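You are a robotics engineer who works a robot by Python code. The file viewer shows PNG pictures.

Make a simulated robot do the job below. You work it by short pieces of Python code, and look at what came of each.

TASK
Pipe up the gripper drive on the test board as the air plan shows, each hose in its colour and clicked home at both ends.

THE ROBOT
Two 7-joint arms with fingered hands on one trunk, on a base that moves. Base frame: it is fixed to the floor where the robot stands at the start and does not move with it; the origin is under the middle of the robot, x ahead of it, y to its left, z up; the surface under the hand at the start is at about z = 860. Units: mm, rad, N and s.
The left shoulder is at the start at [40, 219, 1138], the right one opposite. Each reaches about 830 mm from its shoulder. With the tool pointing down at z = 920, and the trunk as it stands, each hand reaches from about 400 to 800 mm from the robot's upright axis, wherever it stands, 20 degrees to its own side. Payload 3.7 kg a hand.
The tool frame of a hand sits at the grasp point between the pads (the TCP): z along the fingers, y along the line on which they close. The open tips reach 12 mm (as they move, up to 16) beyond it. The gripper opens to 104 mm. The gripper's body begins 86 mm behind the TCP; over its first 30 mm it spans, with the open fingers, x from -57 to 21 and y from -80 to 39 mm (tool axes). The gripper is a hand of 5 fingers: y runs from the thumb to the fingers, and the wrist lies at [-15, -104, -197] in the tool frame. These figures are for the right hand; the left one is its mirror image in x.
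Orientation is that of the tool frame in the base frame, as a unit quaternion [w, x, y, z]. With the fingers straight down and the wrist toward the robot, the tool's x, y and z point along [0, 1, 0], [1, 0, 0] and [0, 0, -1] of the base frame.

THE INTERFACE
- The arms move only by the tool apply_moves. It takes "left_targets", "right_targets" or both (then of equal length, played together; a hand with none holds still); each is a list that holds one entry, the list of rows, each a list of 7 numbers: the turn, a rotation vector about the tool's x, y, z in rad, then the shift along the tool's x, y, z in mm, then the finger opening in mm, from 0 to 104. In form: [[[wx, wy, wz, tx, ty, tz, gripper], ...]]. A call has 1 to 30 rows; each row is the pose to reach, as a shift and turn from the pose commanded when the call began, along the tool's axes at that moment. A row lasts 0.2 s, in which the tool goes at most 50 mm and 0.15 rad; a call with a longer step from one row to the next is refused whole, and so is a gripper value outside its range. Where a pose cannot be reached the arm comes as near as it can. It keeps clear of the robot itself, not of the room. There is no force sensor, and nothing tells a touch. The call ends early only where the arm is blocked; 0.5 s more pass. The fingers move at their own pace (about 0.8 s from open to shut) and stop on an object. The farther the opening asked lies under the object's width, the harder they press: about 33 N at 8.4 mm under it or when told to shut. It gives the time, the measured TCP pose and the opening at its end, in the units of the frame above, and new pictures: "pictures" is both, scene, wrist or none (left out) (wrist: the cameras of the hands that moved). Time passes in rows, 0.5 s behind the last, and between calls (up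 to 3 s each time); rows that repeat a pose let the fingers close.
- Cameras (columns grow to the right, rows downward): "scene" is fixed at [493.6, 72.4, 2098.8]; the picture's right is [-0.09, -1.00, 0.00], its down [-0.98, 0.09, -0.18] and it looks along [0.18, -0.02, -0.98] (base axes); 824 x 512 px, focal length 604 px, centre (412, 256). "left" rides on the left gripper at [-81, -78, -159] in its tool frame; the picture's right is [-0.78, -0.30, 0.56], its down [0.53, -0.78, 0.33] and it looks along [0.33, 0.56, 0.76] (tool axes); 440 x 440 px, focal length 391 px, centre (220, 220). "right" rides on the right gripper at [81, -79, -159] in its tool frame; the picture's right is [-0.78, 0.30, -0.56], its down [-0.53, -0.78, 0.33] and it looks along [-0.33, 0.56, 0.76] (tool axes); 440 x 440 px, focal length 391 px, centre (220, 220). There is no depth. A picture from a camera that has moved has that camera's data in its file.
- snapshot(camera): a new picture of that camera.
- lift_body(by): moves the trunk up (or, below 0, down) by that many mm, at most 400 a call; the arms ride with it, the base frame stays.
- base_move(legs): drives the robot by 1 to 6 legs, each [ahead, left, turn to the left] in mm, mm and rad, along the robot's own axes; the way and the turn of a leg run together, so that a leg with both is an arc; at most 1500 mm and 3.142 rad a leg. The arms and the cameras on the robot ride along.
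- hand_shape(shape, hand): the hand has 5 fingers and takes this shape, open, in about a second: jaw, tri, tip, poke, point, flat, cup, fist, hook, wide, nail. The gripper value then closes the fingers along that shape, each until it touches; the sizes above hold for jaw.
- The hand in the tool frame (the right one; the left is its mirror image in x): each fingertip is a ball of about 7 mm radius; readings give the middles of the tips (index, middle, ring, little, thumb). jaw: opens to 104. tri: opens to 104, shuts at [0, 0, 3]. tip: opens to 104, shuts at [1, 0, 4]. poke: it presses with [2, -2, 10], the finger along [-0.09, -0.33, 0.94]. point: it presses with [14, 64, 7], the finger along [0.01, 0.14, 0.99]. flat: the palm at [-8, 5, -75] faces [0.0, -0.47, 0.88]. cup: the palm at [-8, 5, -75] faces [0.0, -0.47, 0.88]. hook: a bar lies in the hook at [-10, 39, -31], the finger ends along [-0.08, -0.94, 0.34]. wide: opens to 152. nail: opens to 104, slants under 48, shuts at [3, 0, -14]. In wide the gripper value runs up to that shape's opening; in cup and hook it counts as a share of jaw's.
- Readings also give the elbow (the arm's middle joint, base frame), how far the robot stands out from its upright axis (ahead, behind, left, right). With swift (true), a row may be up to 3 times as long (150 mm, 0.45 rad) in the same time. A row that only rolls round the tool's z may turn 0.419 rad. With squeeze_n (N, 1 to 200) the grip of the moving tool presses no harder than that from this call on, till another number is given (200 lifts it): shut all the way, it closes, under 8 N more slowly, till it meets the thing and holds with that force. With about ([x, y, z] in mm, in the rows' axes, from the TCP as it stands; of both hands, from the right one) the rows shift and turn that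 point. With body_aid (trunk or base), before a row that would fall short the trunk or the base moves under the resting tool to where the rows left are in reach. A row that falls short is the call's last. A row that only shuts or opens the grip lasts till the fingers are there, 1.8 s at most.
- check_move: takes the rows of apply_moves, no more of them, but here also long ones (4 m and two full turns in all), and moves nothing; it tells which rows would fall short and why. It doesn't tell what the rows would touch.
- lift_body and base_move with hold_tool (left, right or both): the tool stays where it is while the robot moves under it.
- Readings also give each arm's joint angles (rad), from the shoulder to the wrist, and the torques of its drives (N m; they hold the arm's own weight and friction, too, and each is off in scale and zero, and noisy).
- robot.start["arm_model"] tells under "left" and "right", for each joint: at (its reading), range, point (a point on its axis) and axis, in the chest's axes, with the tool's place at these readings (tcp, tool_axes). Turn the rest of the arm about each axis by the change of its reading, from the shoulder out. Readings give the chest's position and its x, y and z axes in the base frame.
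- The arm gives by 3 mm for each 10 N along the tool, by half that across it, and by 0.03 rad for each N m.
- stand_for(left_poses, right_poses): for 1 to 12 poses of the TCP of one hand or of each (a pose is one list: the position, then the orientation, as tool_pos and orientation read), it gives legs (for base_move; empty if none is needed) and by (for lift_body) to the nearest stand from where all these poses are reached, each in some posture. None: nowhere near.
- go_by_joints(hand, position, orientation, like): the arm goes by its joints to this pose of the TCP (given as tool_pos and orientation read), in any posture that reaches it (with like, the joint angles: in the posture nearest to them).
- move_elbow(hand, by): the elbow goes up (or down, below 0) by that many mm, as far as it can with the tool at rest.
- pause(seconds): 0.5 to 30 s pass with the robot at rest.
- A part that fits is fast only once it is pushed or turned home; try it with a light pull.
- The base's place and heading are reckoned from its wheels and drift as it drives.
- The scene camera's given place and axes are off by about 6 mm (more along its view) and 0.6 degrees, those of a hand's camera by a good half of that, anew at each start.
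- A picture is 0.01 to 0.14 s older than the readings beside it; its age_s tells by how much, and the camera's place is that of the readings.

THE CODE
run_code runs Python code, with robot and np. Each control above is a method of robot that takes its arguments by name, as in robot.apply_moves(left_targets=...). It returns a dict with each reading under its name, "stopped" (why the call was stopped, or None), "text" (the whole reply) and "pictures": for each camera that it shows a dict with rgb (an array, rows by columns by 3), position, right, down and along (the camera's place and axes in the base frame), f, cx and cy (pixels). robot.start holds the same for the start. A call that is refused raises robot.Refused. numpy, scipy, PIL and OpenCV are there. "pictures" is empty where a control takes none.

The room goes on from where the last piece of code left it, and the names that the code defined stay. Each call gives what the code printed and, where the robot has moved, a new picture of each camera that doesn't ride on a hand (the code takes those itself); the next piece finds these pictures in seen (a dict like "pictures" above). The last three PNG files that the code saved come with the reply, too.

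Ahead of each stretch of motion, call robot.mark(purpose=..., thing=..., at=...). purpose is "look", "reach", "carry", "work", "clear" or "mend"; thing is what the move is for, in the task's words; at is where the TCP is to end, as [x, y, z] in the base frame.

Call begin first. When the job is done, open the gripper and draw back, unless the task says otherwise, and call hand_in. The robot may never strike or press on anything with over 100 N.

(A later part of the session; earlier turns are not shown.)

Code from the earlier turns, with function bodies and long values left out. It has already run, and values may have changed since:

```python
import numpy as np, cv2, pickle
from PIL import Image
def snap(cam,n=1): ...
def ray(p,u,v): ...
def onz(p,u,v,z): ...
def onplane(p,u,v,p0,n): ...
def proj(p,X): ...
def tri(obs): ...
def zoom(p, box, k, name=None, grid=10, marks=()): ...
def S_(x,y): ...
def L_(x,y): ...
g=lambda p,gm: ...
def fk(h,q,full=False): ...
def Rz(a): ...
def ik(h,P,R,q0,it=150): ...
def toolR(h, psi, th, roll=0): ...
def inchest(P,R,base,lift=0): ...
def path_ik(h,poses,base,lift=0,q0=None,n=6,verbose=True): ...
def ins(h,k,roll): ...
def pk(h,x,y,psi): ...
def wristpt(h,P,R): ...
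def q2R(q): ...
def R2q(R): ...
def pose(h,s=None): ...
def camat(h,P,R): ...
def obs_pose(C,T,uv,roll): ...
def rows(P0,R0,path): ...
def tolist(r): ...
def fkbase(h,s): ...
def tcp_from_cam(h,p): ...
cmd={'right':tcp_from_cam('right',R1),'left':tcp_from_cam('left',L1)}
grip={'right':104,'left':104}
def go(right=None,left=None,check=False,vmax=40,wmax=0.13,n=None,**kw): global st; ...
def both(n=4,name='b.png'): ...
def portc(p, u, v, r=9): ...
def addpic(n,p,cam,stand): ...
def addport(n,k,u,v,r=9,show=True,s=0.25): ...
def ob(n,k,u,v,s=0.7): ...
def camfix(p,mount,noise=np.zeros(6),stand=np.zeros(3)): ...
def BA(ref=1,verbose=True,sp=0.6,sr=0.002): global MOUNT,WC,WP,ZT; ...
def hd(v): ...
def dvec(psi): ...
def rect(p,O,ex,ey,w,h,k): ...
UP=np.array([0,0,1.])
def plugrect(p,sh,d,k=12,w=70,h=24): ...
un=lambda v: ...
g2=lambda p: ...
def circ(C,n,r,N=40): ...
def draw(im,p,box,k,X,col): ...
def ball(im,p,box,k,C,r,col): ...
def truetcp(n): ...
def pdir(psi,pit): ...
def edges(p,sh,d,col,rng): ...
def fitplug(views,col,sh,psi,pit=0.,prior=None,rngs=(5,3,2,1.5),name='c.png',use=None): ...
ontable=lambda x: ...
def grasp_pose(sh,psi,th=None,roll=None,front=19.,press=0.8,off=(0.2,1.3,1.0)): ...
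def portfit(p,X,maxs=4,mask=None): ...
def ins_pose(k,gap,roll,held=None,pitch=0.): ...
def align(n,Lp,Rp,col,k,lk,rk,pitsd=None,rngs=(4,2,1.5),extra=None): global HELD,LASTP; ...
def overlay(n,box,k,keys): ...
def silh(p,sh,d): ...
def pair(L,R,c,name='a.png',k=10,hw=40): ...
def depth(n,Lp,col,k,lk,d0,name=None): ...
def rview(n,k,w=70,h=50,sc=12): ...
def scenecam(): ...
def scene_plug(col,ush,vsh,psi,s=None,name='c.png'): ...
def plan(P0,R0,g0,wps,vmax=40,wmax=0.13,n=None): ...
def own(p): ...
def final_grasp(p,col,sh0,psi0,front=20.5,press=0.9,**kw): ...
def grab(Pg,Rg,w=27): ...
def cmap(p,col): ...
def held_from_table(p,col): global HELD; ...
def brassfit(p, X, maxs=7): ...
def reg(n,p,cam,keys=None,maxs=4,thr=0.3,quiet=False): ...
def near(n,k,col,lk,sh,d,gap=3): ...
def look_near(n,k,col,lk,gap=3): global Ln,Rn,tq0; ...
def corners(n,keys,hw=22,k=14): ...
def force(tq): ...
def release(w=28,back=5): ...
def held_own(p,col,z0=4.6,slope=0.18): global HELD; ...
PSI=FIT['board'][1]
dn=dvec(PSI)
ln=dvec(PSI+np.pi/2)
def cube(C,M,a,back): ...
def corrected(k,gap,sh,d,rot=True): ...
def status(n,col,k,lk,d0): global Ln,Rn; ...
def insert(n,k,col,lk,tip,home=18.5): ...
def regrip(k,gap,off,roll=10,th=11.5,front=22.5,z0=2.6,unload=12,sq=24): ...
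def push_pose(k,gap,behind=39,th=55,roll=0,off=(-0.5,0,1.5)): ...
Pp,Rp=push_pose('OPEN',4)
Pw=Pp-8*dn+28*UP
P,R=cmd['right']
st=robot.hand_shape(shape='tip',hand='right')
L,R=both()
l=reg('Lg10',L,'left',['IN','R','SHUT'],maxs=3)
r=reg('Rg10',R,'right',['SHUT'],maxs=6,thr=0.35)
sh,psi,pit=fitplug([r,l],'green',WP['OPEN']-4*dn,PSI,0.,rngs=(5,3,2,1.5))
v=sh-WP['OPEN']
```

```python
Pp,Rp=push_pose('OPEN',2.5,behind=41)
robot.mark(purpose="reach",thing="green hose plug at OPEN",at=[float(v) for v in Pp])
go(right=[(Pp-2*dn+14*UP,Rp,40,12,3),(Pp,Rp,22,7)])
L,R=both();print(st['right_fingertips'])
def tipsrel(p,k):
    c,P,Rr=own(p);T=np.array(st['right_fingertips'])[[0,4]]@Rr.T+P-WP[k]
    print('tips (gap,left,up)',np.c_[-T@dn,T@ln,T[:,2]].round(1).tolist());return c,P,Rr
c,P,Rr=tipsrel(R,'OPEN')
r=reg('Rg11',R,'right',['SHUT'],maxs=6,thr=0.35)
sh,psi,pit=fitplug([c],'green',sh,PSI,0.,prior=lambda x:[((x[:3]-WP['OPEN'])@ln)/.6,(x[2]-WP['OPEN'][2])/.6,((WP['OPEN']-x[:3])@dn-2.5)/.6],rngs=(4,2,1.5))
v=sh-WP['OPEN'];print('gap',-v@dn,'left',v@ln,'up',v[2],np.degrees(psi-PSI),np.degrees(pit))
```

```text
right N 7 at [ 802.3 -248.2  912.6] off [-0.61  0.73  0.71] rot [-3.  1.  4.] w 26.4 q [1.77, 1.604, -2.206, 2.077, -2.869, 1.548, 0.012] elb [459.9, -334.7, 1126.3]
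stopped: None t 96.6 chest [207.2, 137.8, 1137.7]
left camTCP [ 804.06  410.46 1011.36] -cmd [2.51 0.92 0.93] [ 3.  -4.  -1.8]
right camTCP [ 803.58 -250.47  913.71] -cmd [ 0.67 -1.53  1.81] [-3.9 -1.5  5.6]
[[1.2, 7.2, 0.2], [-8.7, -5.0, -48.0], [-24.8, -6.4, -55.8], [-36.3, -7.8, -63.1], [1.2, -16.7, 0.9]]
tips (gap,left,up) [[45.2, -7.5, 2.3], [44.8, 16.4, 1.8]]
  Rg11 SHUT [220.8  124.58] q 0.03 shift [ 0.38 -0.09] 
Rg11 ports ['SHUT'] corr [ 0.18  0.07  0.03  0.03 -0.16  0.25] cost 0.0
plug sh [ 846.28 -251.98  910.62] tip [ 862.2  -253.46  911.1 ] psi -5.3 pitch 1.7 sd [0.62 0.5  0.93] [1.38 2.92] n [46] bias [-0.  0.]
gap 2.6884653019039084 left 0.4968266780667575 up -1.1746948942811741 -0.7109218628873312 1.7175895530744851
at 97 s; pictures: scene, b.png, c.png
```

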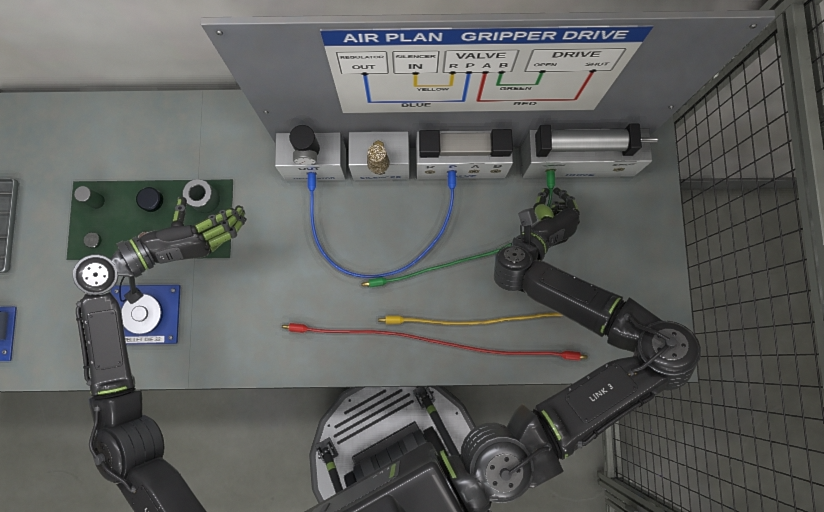

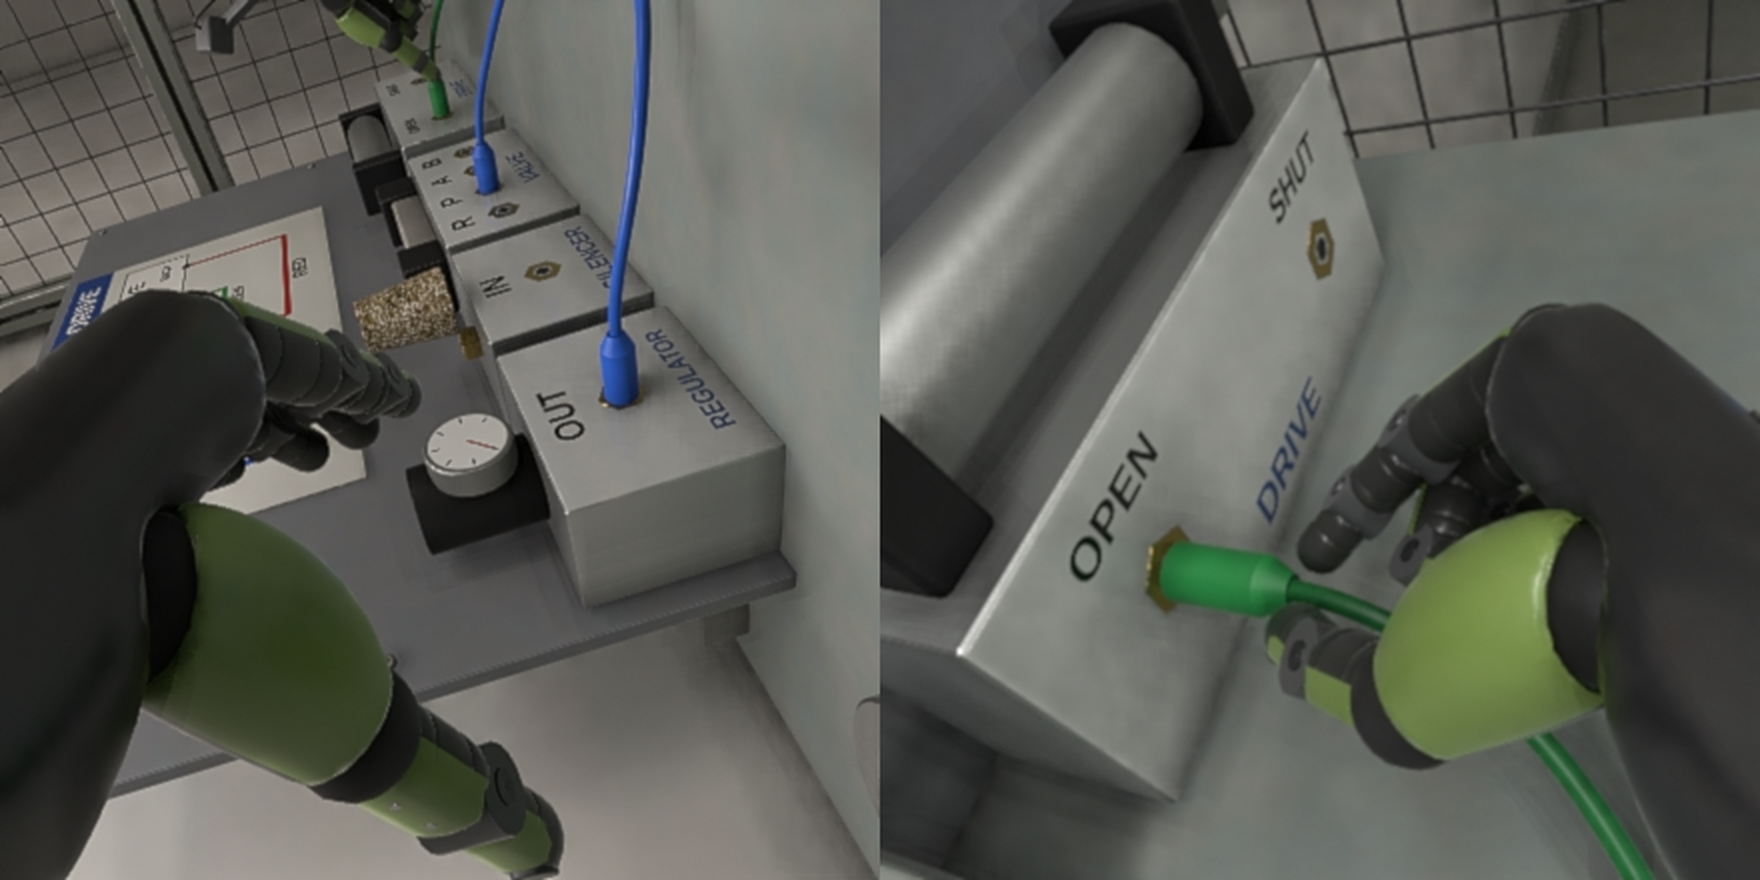

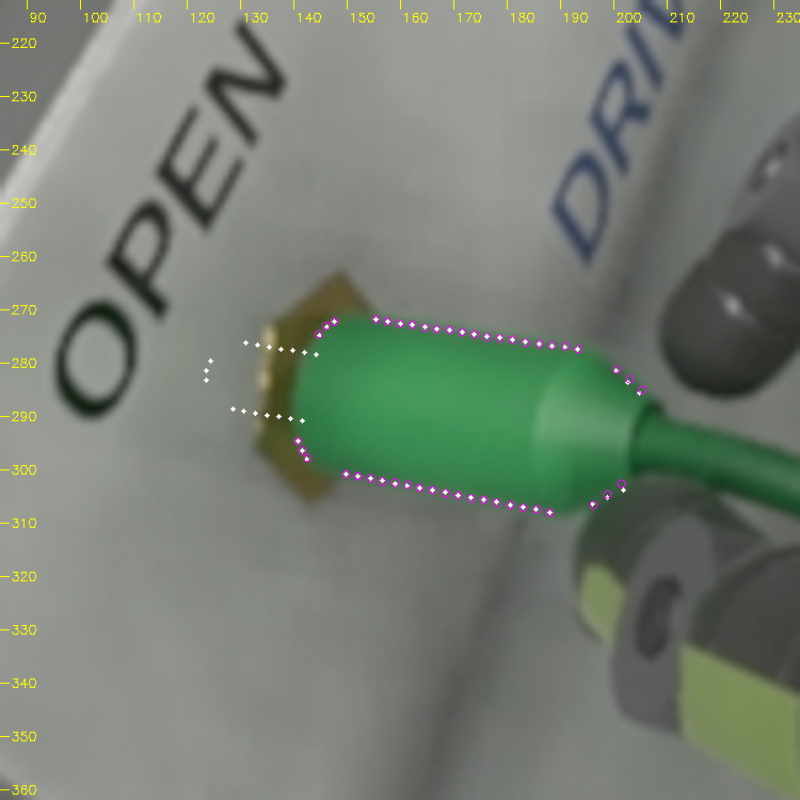

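```python
P,R=cmd['right']
robot.mark(purpose="work",thing="green hose plug into OPEN",at=[float(v) for v in P+6*dn])
go(right=[(P-1.2*UP,R,14,2)])
go(right=[(P-1.2*UP,R,0)],n=2,squeeze_n=20)
tq0=np.array(st['right_joint torques'])
def chk(k,col,g0,n):
    global Ln,Rn,sh_
    Ln,Rn=both();print(st['right_fingertips'][0],st['right_fingertips'][4],'F',force(tq0).round(1))
    c,P,Rr=tipsrel(Rn,k)
    return c
c=chk('OPEN','green',2.5,'g12')
r=reg('Rg12',Rn,'right',['SHUT'],maxs=6,thr=0.35)
sh,psi,pit=fitplug([r],'green',sh,PSI,0.,prior=lambda x:[((x[:3]-WP['OPEN'])@ln)/.4,(x[2]-WP['OPEN'][2])/.4],rngs=(4,2,1.5))
v=sh-WP['OPEN'];print('gap',-v@dn,'left',v@ln,'up',v[2],np.degrees(psi-PSI),np.degrees(pit))
```

```text
right N 3 at [ 802.7 -248.5  911.4] off [-0.21  0.43  0.71] rot [-2.  1.  3.] w 13.1 q [1.768, 1.6, -2.208, 2.077, -2.869, 1.548, 0.016] elb [461.8, -337.1, 1126.0]
stopped: None t 98.2 chest [207.2, 137.9, 1137.7]
right N 2 at [ 801.7 -247.9  911. ] off [-1.21  1.03  0.31] rot [-1.  1.  1.] w 6.8 q [1.768, 1.602, -2.208, 2.079, -2.869, 1.55, 0.016] elb [459.7, -331.2, 1129.3]
stopped: None t 99.8 chest [206.7, 137.8, 1137.7]
left camTCP [ 803.83  410.23 1011.39] -cmd [2.27 0.69 0.96] [ 2.9 -4.2 -2. ]
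right camTCP [ 802.16 -249.85  912.59] -cmd [-0.76 -0.92  1.9 ] [-4.3  0.3  5.2]
[6.0, 7.4, 3.1] [1.3, -7.4, 2.2] F [0. 0. 0.]
tips (gap,left,up) [[41.1, -7.4, 3.2], [44.6, 7.4, -0.2]]
  Rg12 SHUT [219.38 123.26] q 0.04 shift [1.06 0.06] 
Rg12 ports ['SHUT'] corr [ 0.49  0.1   0.19 -0.13 -0.5   0.61] cost 0.3
plug sh [ 846.55 -252.83  911.92] tip [ 862.5  -253.96  912.32] psi -4.0 pitch 1.4 sd [0.48 0.27 0.45] [1.63 3.39] n [44] bias [0.01 0.  ]
gap 2.3511525024886404 left -0.33623866234642036 up 0.12379770972268034 0.5783807699333484 1.4414780397280174
at 100 s; pictures: scene, b.png, c.png
```

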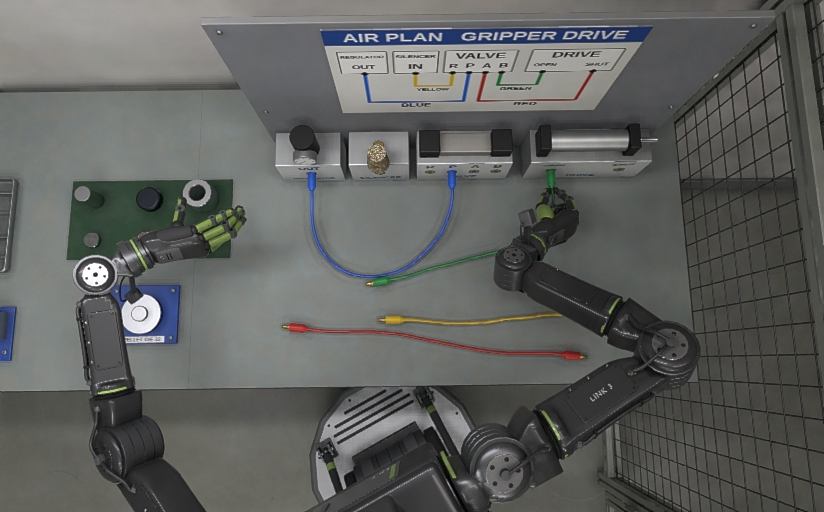

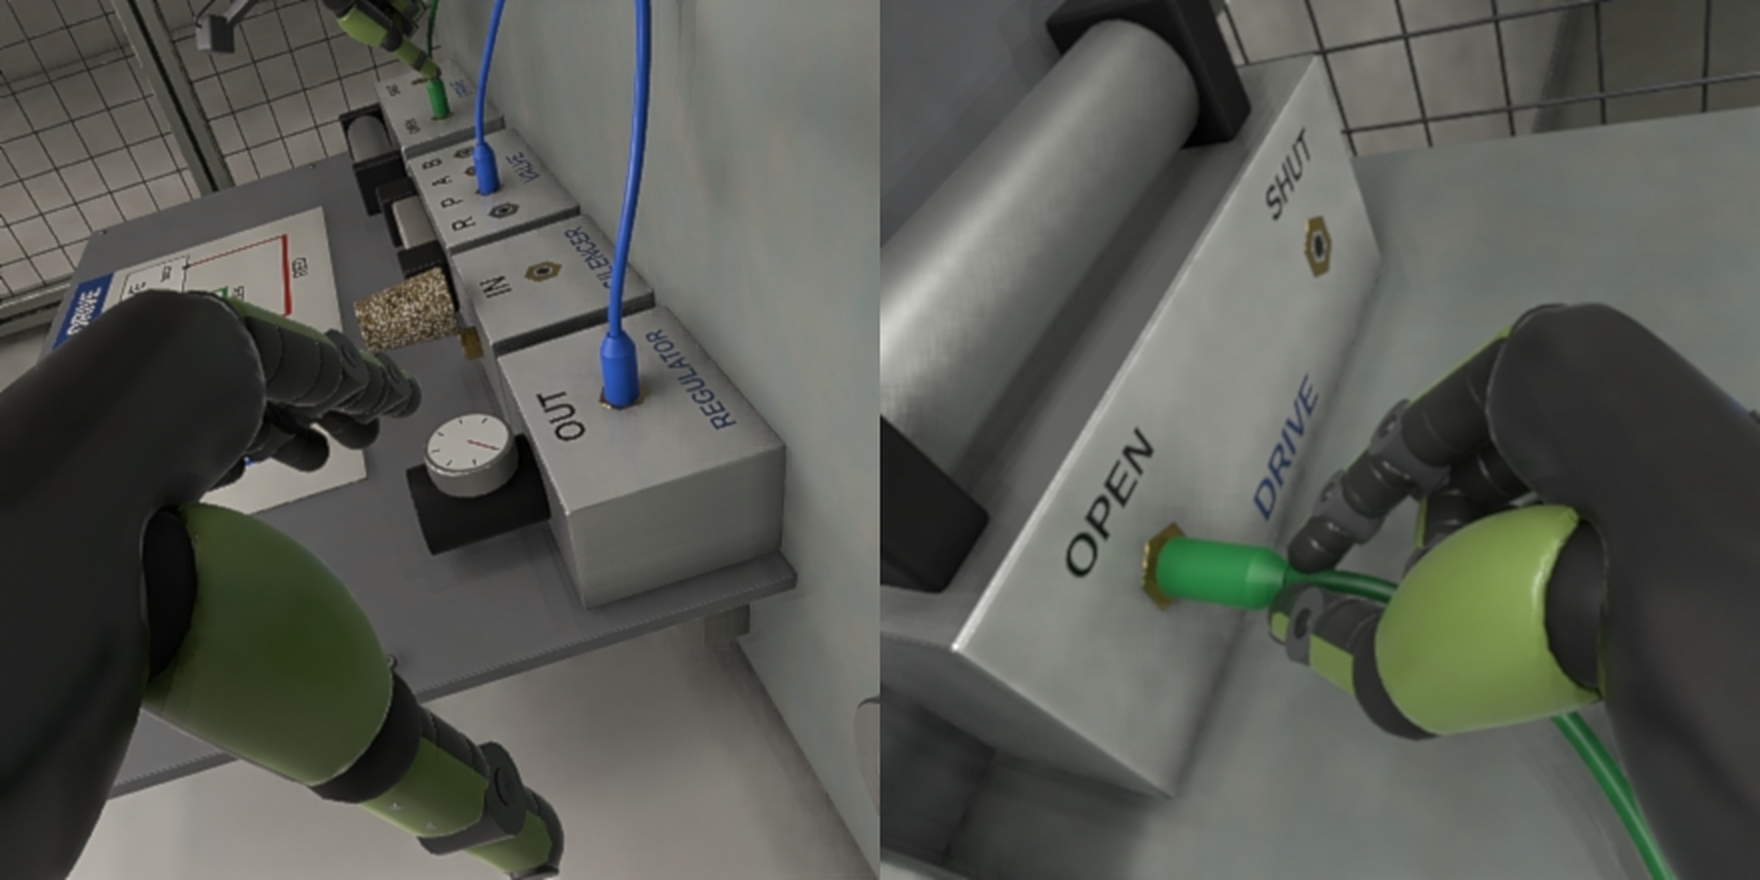

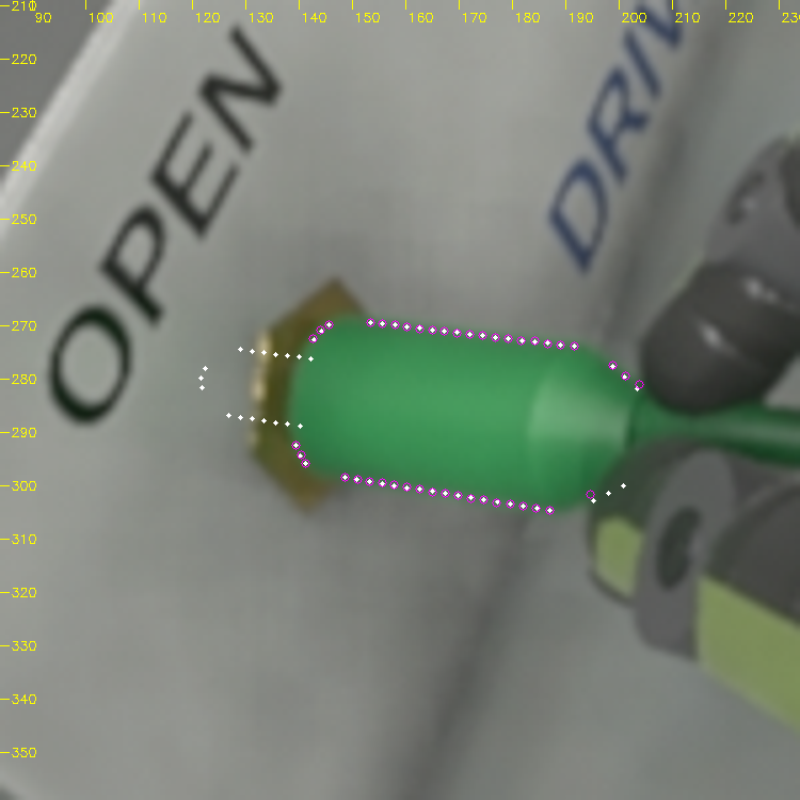

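```python
P,R=cmd['right']
go(right=[(P+2*dn-1.3*UP,R,0,2),(P+14*dn-1.3*UP,R,0,3)],squeeze_n=25)
c=chk('OPEN','green',2.5,'g13')
r=reg('Rg13',Rn,'right',['SHUT'],maxs=6,thr=0.35)
sh,psi,pit=fitplug([r],'green',sh,PSI,0.,prior=lambda x:[((x[:3]-WP['OPEN'])@ln)/.4,(x[2]-WP['OPEN'][2])/.4],rngs=(4,2,1.5))
v=sh-WP['OPEN'];print('gap',-v@dn,'left',v@ln,'up',v[2],np.degrees(psi-PSI),np.degrees(pit))
```

```text
right N 7 at [ 806.2 -250.4  914.4] off [-10.67  -0.34   5.01] rot [-6.  3. -4.] w 4.0 q [1.765, 1.58, -2.201, 2.042, -2.85, 1.538, 0.012] elb [467.8, -330.1, 1128.5]
stopped: None t 101.6 chest [201.9, 138.4, 1136.7]
left camTCP [ 800.1   410.45 1011.74] -cmd [-1.45  0.91  1.31] [ 1.4 -7.3 -0.5]
right camTCP [ 806.85 -251.66  913.52] -cmd [-10.02  -1.6    4.13] [-5.4 -0.1  0.9]
[1.9, 6.6, 3.0] [-4.4, -8.4, 2.2] F [16.4  1.1 -6.1]
tips (gap,left,up) [[38.8, -8.4, 2.0], [43.1, 6.6, -2.7]]
  Rg13 SHUT [224.13 125.84] q 0.04 shift [0.92 0.46] 
Rg13 ports ['SHUT'] corr [ 0.4  -0.04  0.32 -0.39 -0.49  0.43] cost 0.2
plug sh [ 845.94 -252.9   911.87] tip [ 861.81 -254.7   911.05] psi -6.5 pitch -2.9 sd [0.45 0.25 0.42] [1.57 3.25] n [43] bias [-0.24  0.  ]
gap 2.9540055228436204 left -0.44898337362987645 up 0.07361807034226331 -1.8680411591823147 -2.9308746851735807
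at 102 s; pictures: scene, b.png, c.png
```

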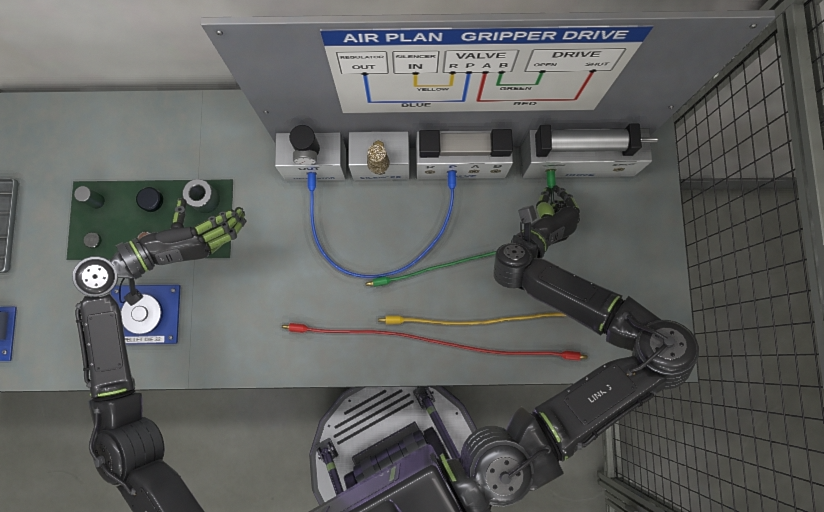

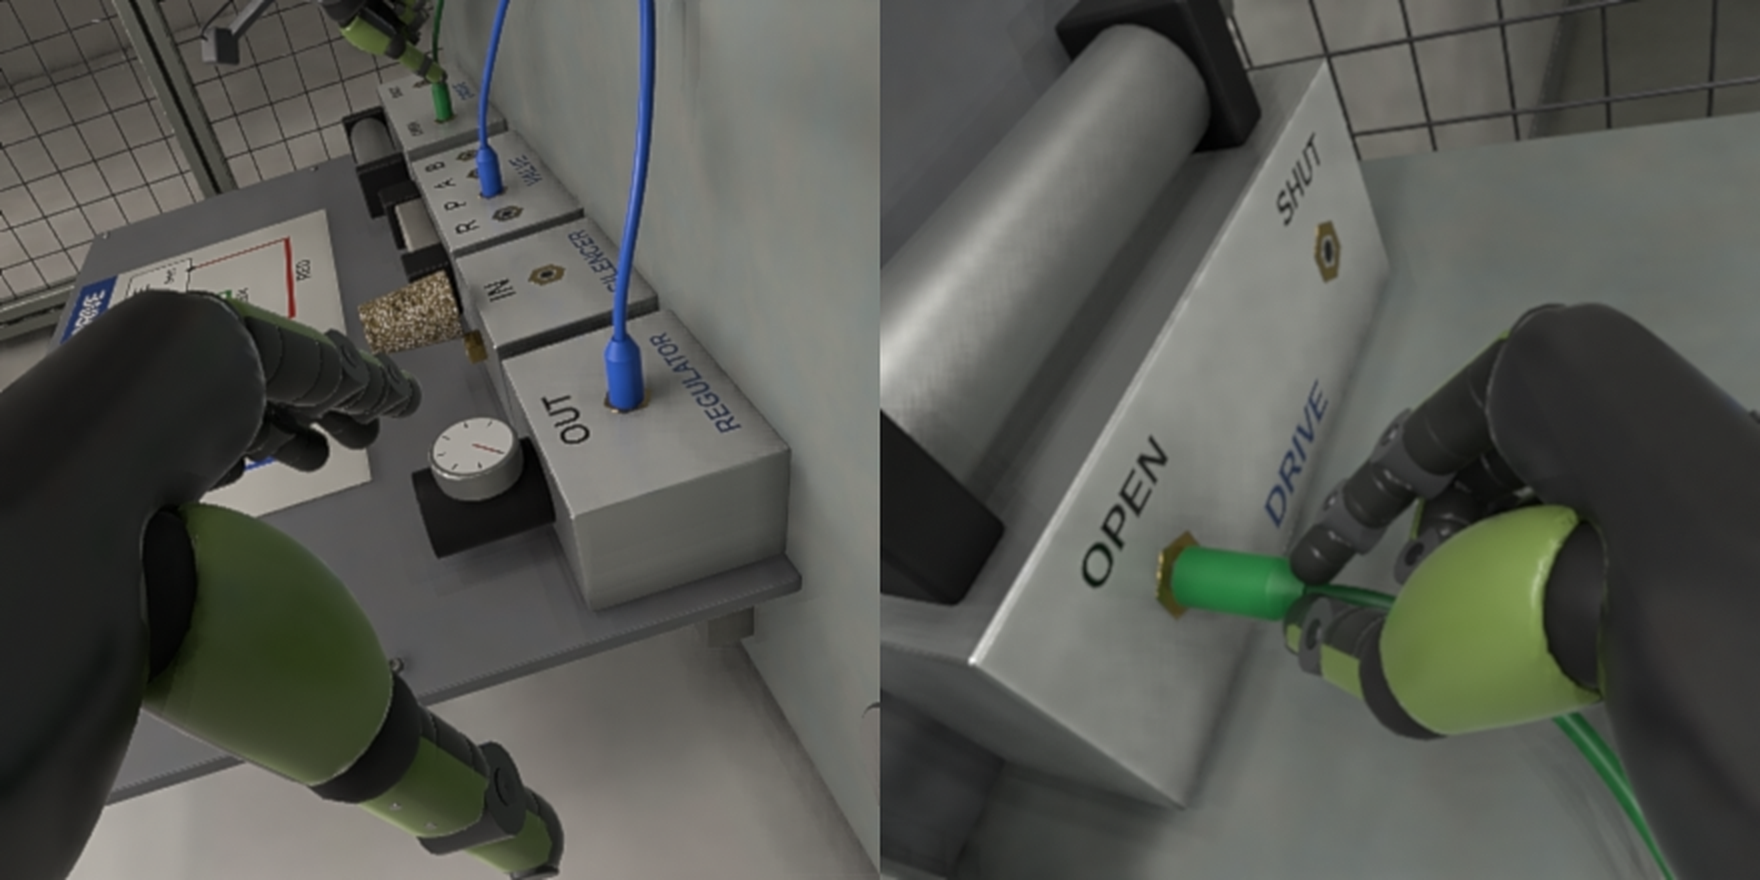

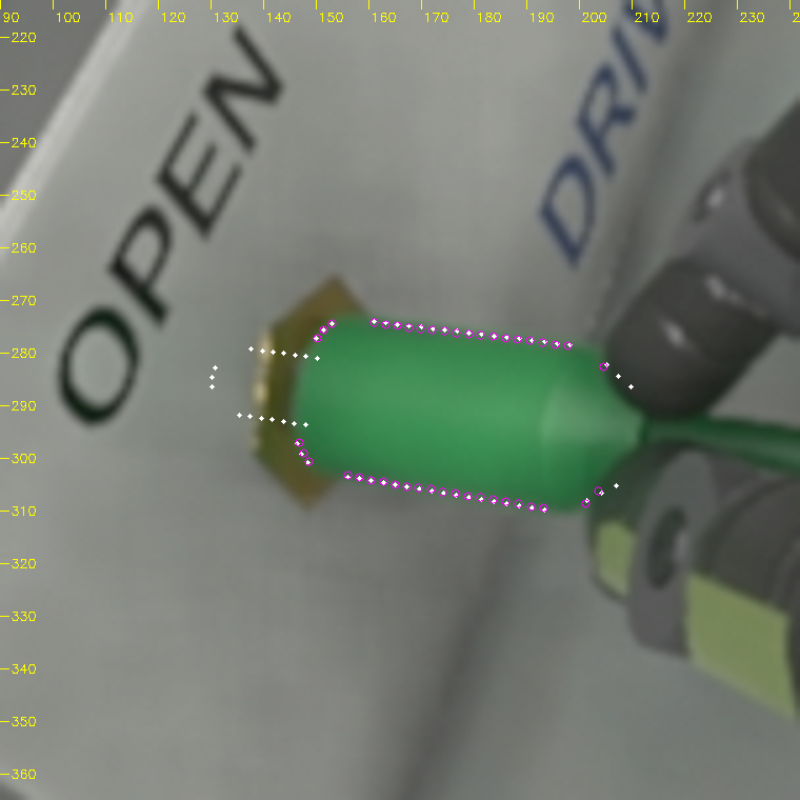

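```python
P,R=cmd['right']
go(right=[(P+6*dn+7*UP+0.5*ln,R,0,1.6)])
c=chk('OPEN','green',2.5,'g14')
r=reg('Rg14',Rn,'right',['SHUT'],maxs=6,thr=0.35)
sh,psi,pit=fitplug([r],'green',sh,PSI,0.,prior=lambda x:[((x[:3]-WP['OPEN'])@ln)/.4,(x[2]-WP['OPEN'][2])/.4],rngs=(4,2,1.5))
v=sh-WP['OPEN'];print('gap',-v@dn,'left',v@ln,'up',v[2],np.degrees(psi-PSI),np.degrees(pit))
```

```text
right N 8 at [ 810.6 -248.9  918.1] off [-12.29   1.14   1.71] rot [-2. 12. -2.] w 3.8 q [1.772, 1.574, -2.185, 2.032, -2.831, 1.534, -0.014] elb [468.3, -330.3, 1128.9]
stopped: None t 103.3 chest [202.4, 138.3, 1136.7]
left camTCP [ 800.46  410.5  1011.58] -cmd [-1.1   0.96  1.15] [ 1.5 -7.  -0.2]
right camTCP [ 811.71 -249.79  918.47] -cmd [-11.18   0.26   2.07] [-2.5  9.1 -0.1]
[1.3, 8.2, 4.2] [-7.2, -8.1, 2.5] F [17.6  0.3 -1.8]
tips (gap,left,up) [[33.7, -7.9, 5.1], [40.1, 8.4, -0.8]]
  Rg14 SHUT [232.31 128.5 ] q 0.03 shift [1.11 0.83] 
Rg14 ports ['SHUT'] corr [ 0.48 -0.14  0.48 -0.66 -0.65  0.48] cost 0.4
plug sh [ 848.99 -252.68  911.79] tip [ 864.94 -253.91  911.84] psi -4.4 pitch 0.2 sd [0.54 0.21 0.36] [2.65 5.69] n [38] bias [-0.  0.]
gap -0.07376988248239456 left 0.008145304426065224 up -0.00398099886365344 0.21253047184446255 0.18856214095475152
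at 103 s; pictures: scene, b.png, c.png
```

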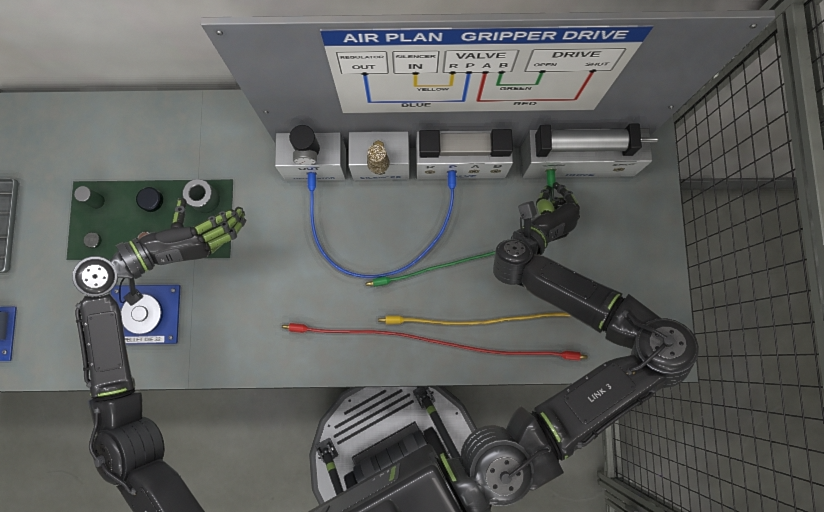

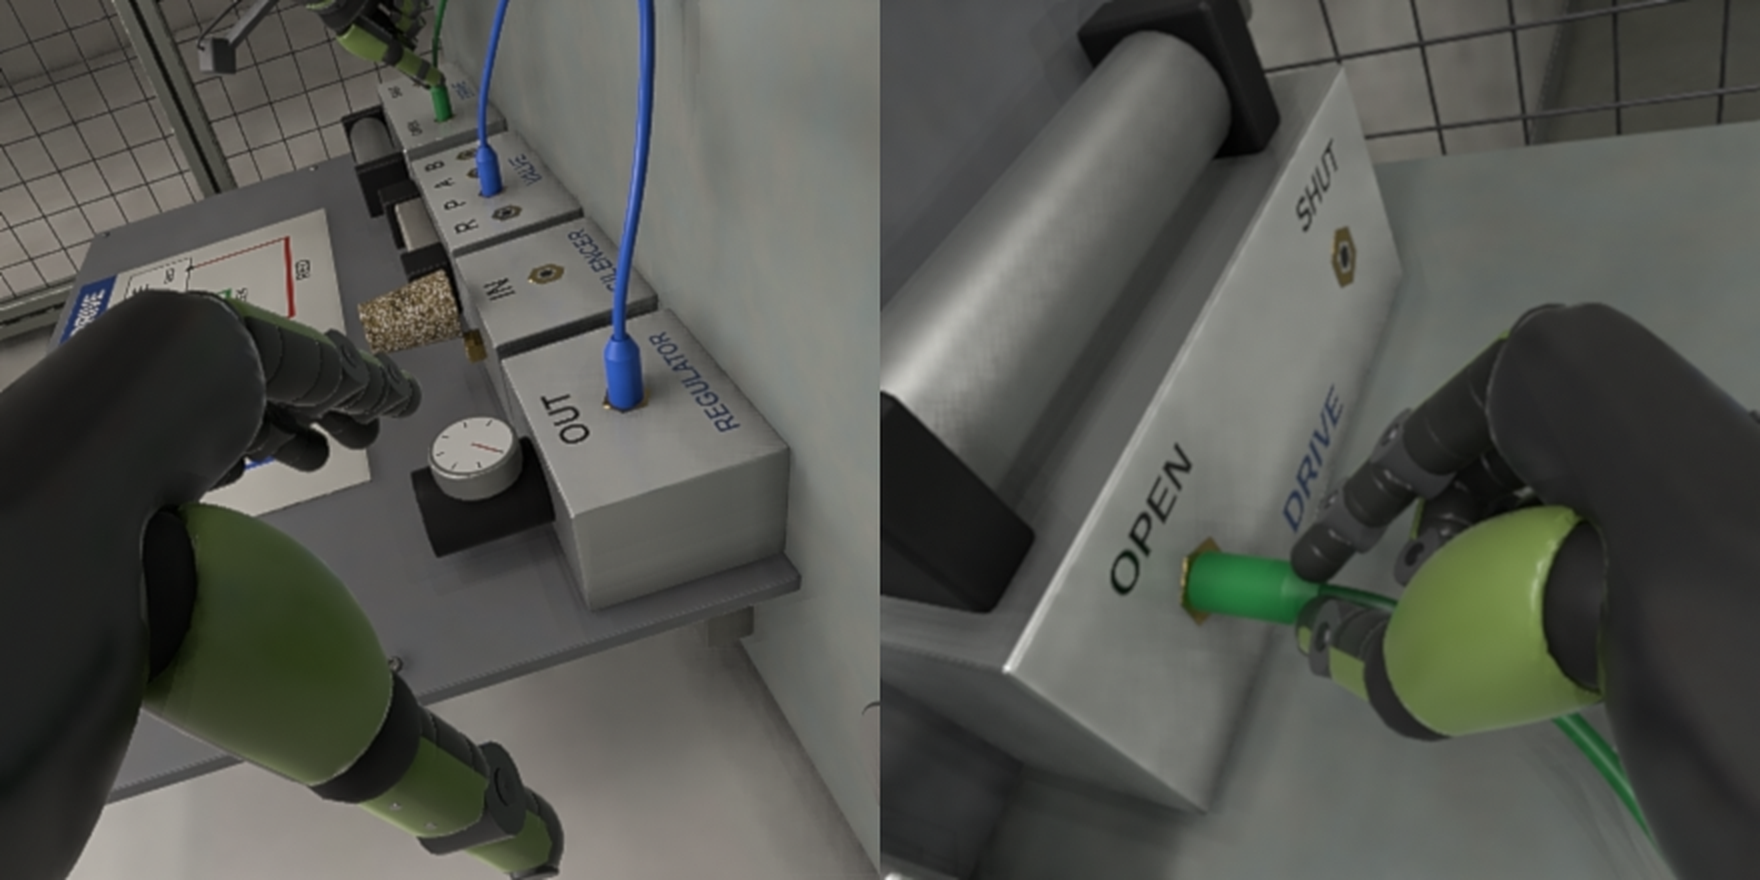

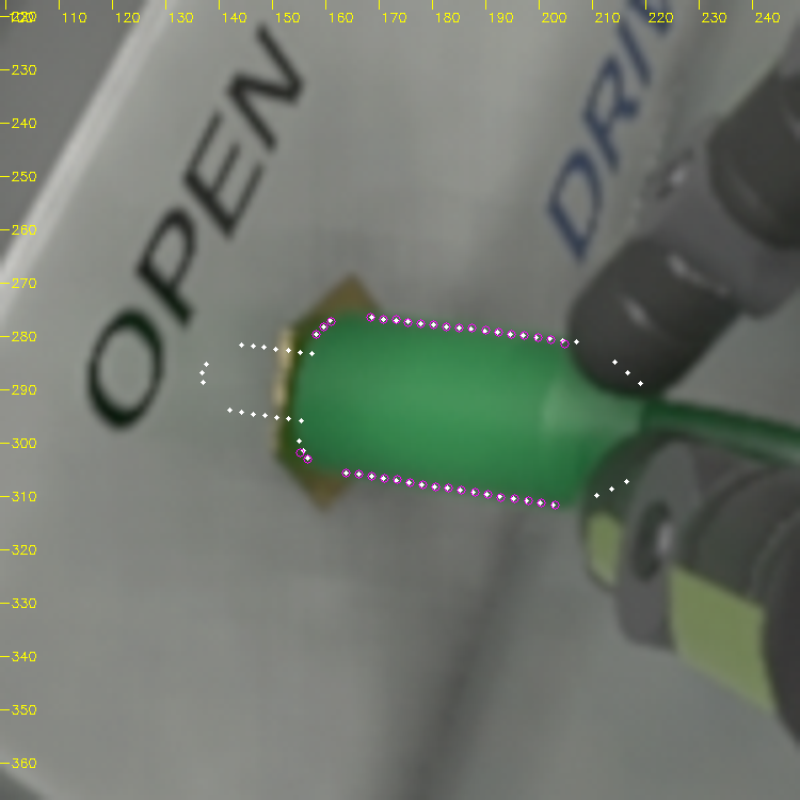

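```python
P,R=cmd['right']
robot.mark(purpose="work",thing="green hose plug in OPEN, light pull",at=[float(v) for v in P-24*dn-5*UP])
go(right=[(P-16*dn-5*UP,R,0,6),(P-25*dn-5.5*UP,R,0,3)])
c=chk('OPEN','green',2.5,'g15')
r=reg('Rg15',Rn,'right',['SHUT'],maxs=6,thr=0.35)
sh,psi,pit=fitplug([r],'green',sh,PSI,0.,prior=lambda x:[((x[:3]-WP['OPEN'])@ln)/.4,(x[2]-WP['OPEN'][2])/.4],rngs=(4,2,1.5))
v=sh-WP['OPEN'];print('gap',-v@dn,'left',v@ln,'up',v[2],np.degrees(psi-PSI),np.degrees(pit))
s2=depth('Lg15',Ln,'green','OPEN',['IN','R'],1);print((WP['OPEN']-s2)@dn)
```

```text
right N 8 at [ 802.6 -248.7  913.4] off [ 4.63 -0.67  2.51] rot [-3. -6.  4.] w 2.1 q [1.73, 1.602, -2.178, 2.086, -2.88, 1.552, 0.028] elb [462.2, -335.8, 1130.8]
stopped: None t 105.4 chest [208.7, 139.2, 1140.2]
left camTCP [ 804.07  409.58 1010.57] -cmd [2.51 0.03 0.14] [ 1.8 -3.6 -1.1]
right camTCP [ 803.34 -247.78  914.02] -cmd [5.37 0.26 3.13] [-2.7 -8.2  8. ]
[2.1, 8.1, 4.5] [-0.1, -6.0, 2.3] F [-12.4  -0.4  -2.2]
tips (gap,left,up) [[41.2, -7.3, 1.1], [44.4, 6.7, 0.5]]
  Rg15 SHUT [222.3  124.15] q 0.04 shift [0.75 1.42] 
Rg15 ports ['SHUT'] corr [ 0.27 -0.34  0.66 -1.04 -0.59  0.12] cost 0.6
plug sh [ 848.8  -252.84  911.87] tip [ 864.73 -254.07  912.61] psi -4.4 pitch 2.6 sd [0.45 0.23 0.39] [1.55 3.2 ] n [44] bias [-0.02  0.  ]
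gap 0.10593837373835802 left -0.1606868894817778 up 0.07927936459316243 0.2003121858892389 2.6314146139298296
Lg15 ports ['IN', 'R'] corr [ 0.49  0.18 -0.02 -0.15 -0.16  1.61] cost 0.6
plug sh [ 849.21 -252.71  912.5 ] tip [ 865.15 -254.    913.14] psi -4.6 pitch 2.3 sd [0.59 0.16 0.32] [0.57 1.1 ] n [46] bias [-0.48  0.  ]
sleeve gap -0.3
-0.29639153144513775
at 105 s; pictures: scene, b.png, c.png
```

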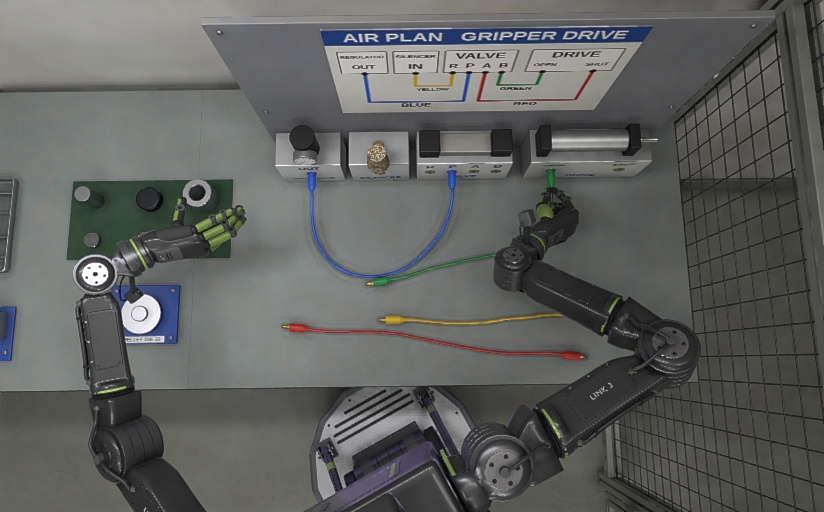

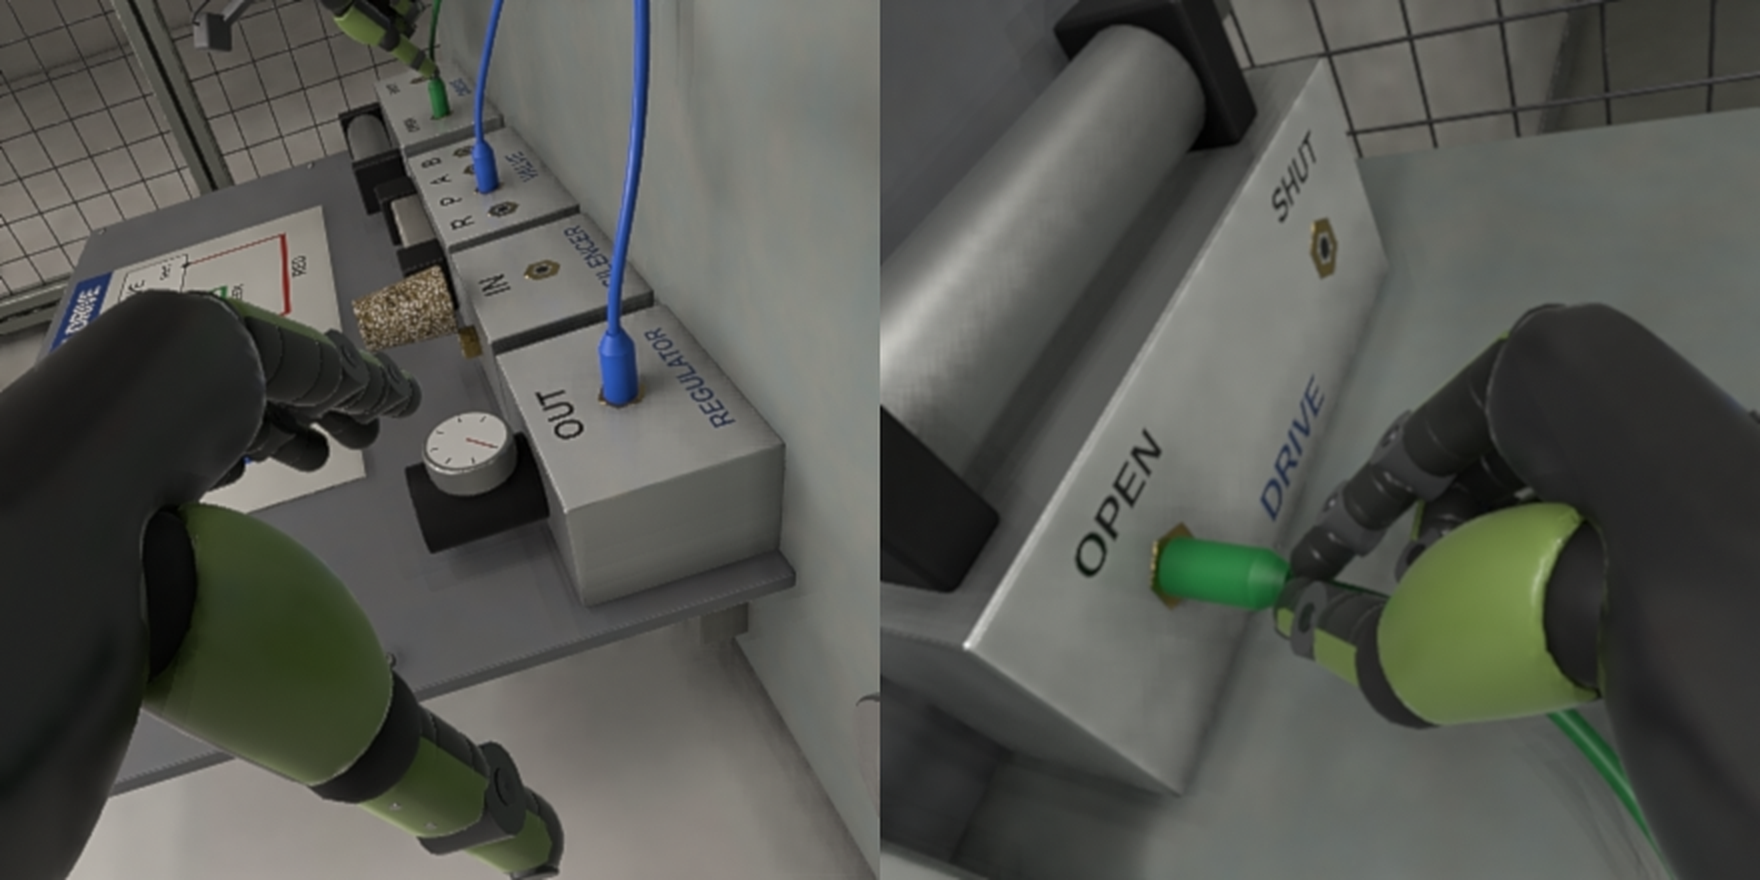

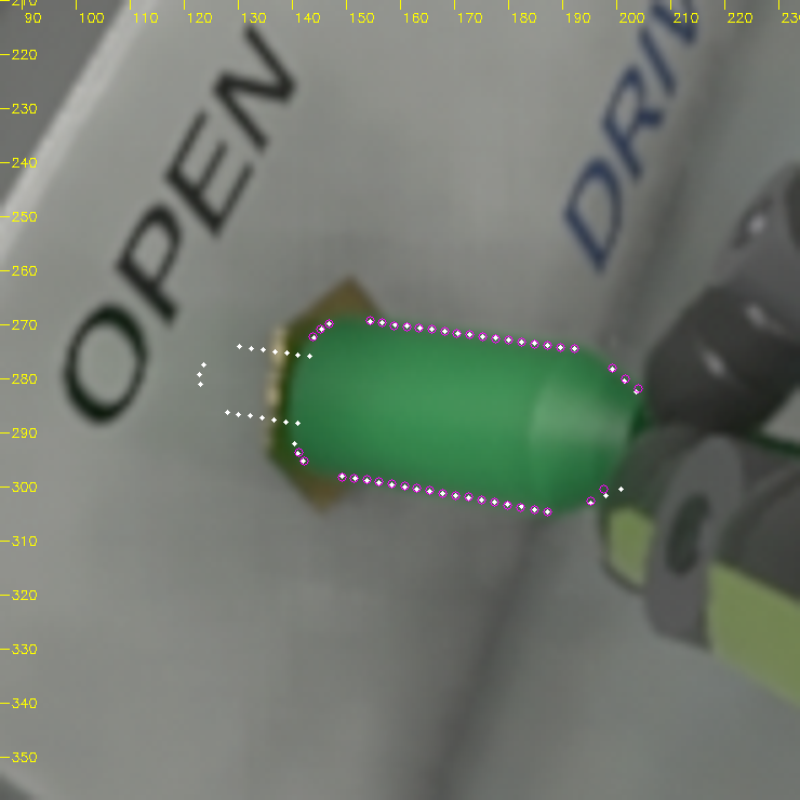

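```python
sc=scenecam()
shg,psig,_=scene_plug('green',372,284,97,sc,name=None)
Image.fromarray(zoom(g(sc,.9),[330,250,450,340],9)).save('a.png')
l=reg('Lg15',Ln,'left',['IN','R'],maxs=3)
for k in ('OUT','P'):
    s2=depth('Lg15',Ln,'blue',k,['IN','R'],1)
Image.fromarray(np.hstack([overlay('Lg15',[285,160,335,215],14,['OUT']),cv2.resize(overlay('Lg15',[225,65,265,109],14,['P','R']),(700,770))])).save('d.png')
```

```text
plug sh [657.89 129.45 870.6 ] tip [656.27 145.37 870.6 ] psi 95.8 pitch -0.0 sd [0.18 0.38 0.05] [0.68 0.11] n [62] bias [0.04 0.37]
  Lg15 IN [271.14 134.9 ] q 0.11 shift [-0.27 -1.02] 
  Lg15 R [251.66 104.52] q 0.09 shift [-0.18 -1.12] 
Lg15 ports ['IN', 'R'] corr [ 0.49  0.18 -0.02 -0.15 -0.16  1.61] cost 0.6
Lg15 ports ['IN', 'R'] corr [ 0.49  0.18 -0.02 -0.15 -0.16  1.61] cost 0.6
plug sh [887.72 234.59 912.28] tip [903.67 233.32 912.38] psi -4.5 pitch 0.4 sd [0.38 0.16 0.16] [0.58 0.56] n [46] bias [0.16 0.  ]
sleeve gap 0.5
Lg15 ports ['IN', 'R'] corr [ 0.49  0.18 -0.02 -0.15 -0.16  1.61] cost 0.6
plug sh [864.64 -51.04 912.49] tip [880.58 -52.33 912.83] psi -4.6 pitch 1.2 sd [0.4  0.16 0.26] [0.57 0.86] n [46] bias [-0.1  0. ]
sleeve gap 0.5
at 105 s; pictures: a.png, d.png
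```

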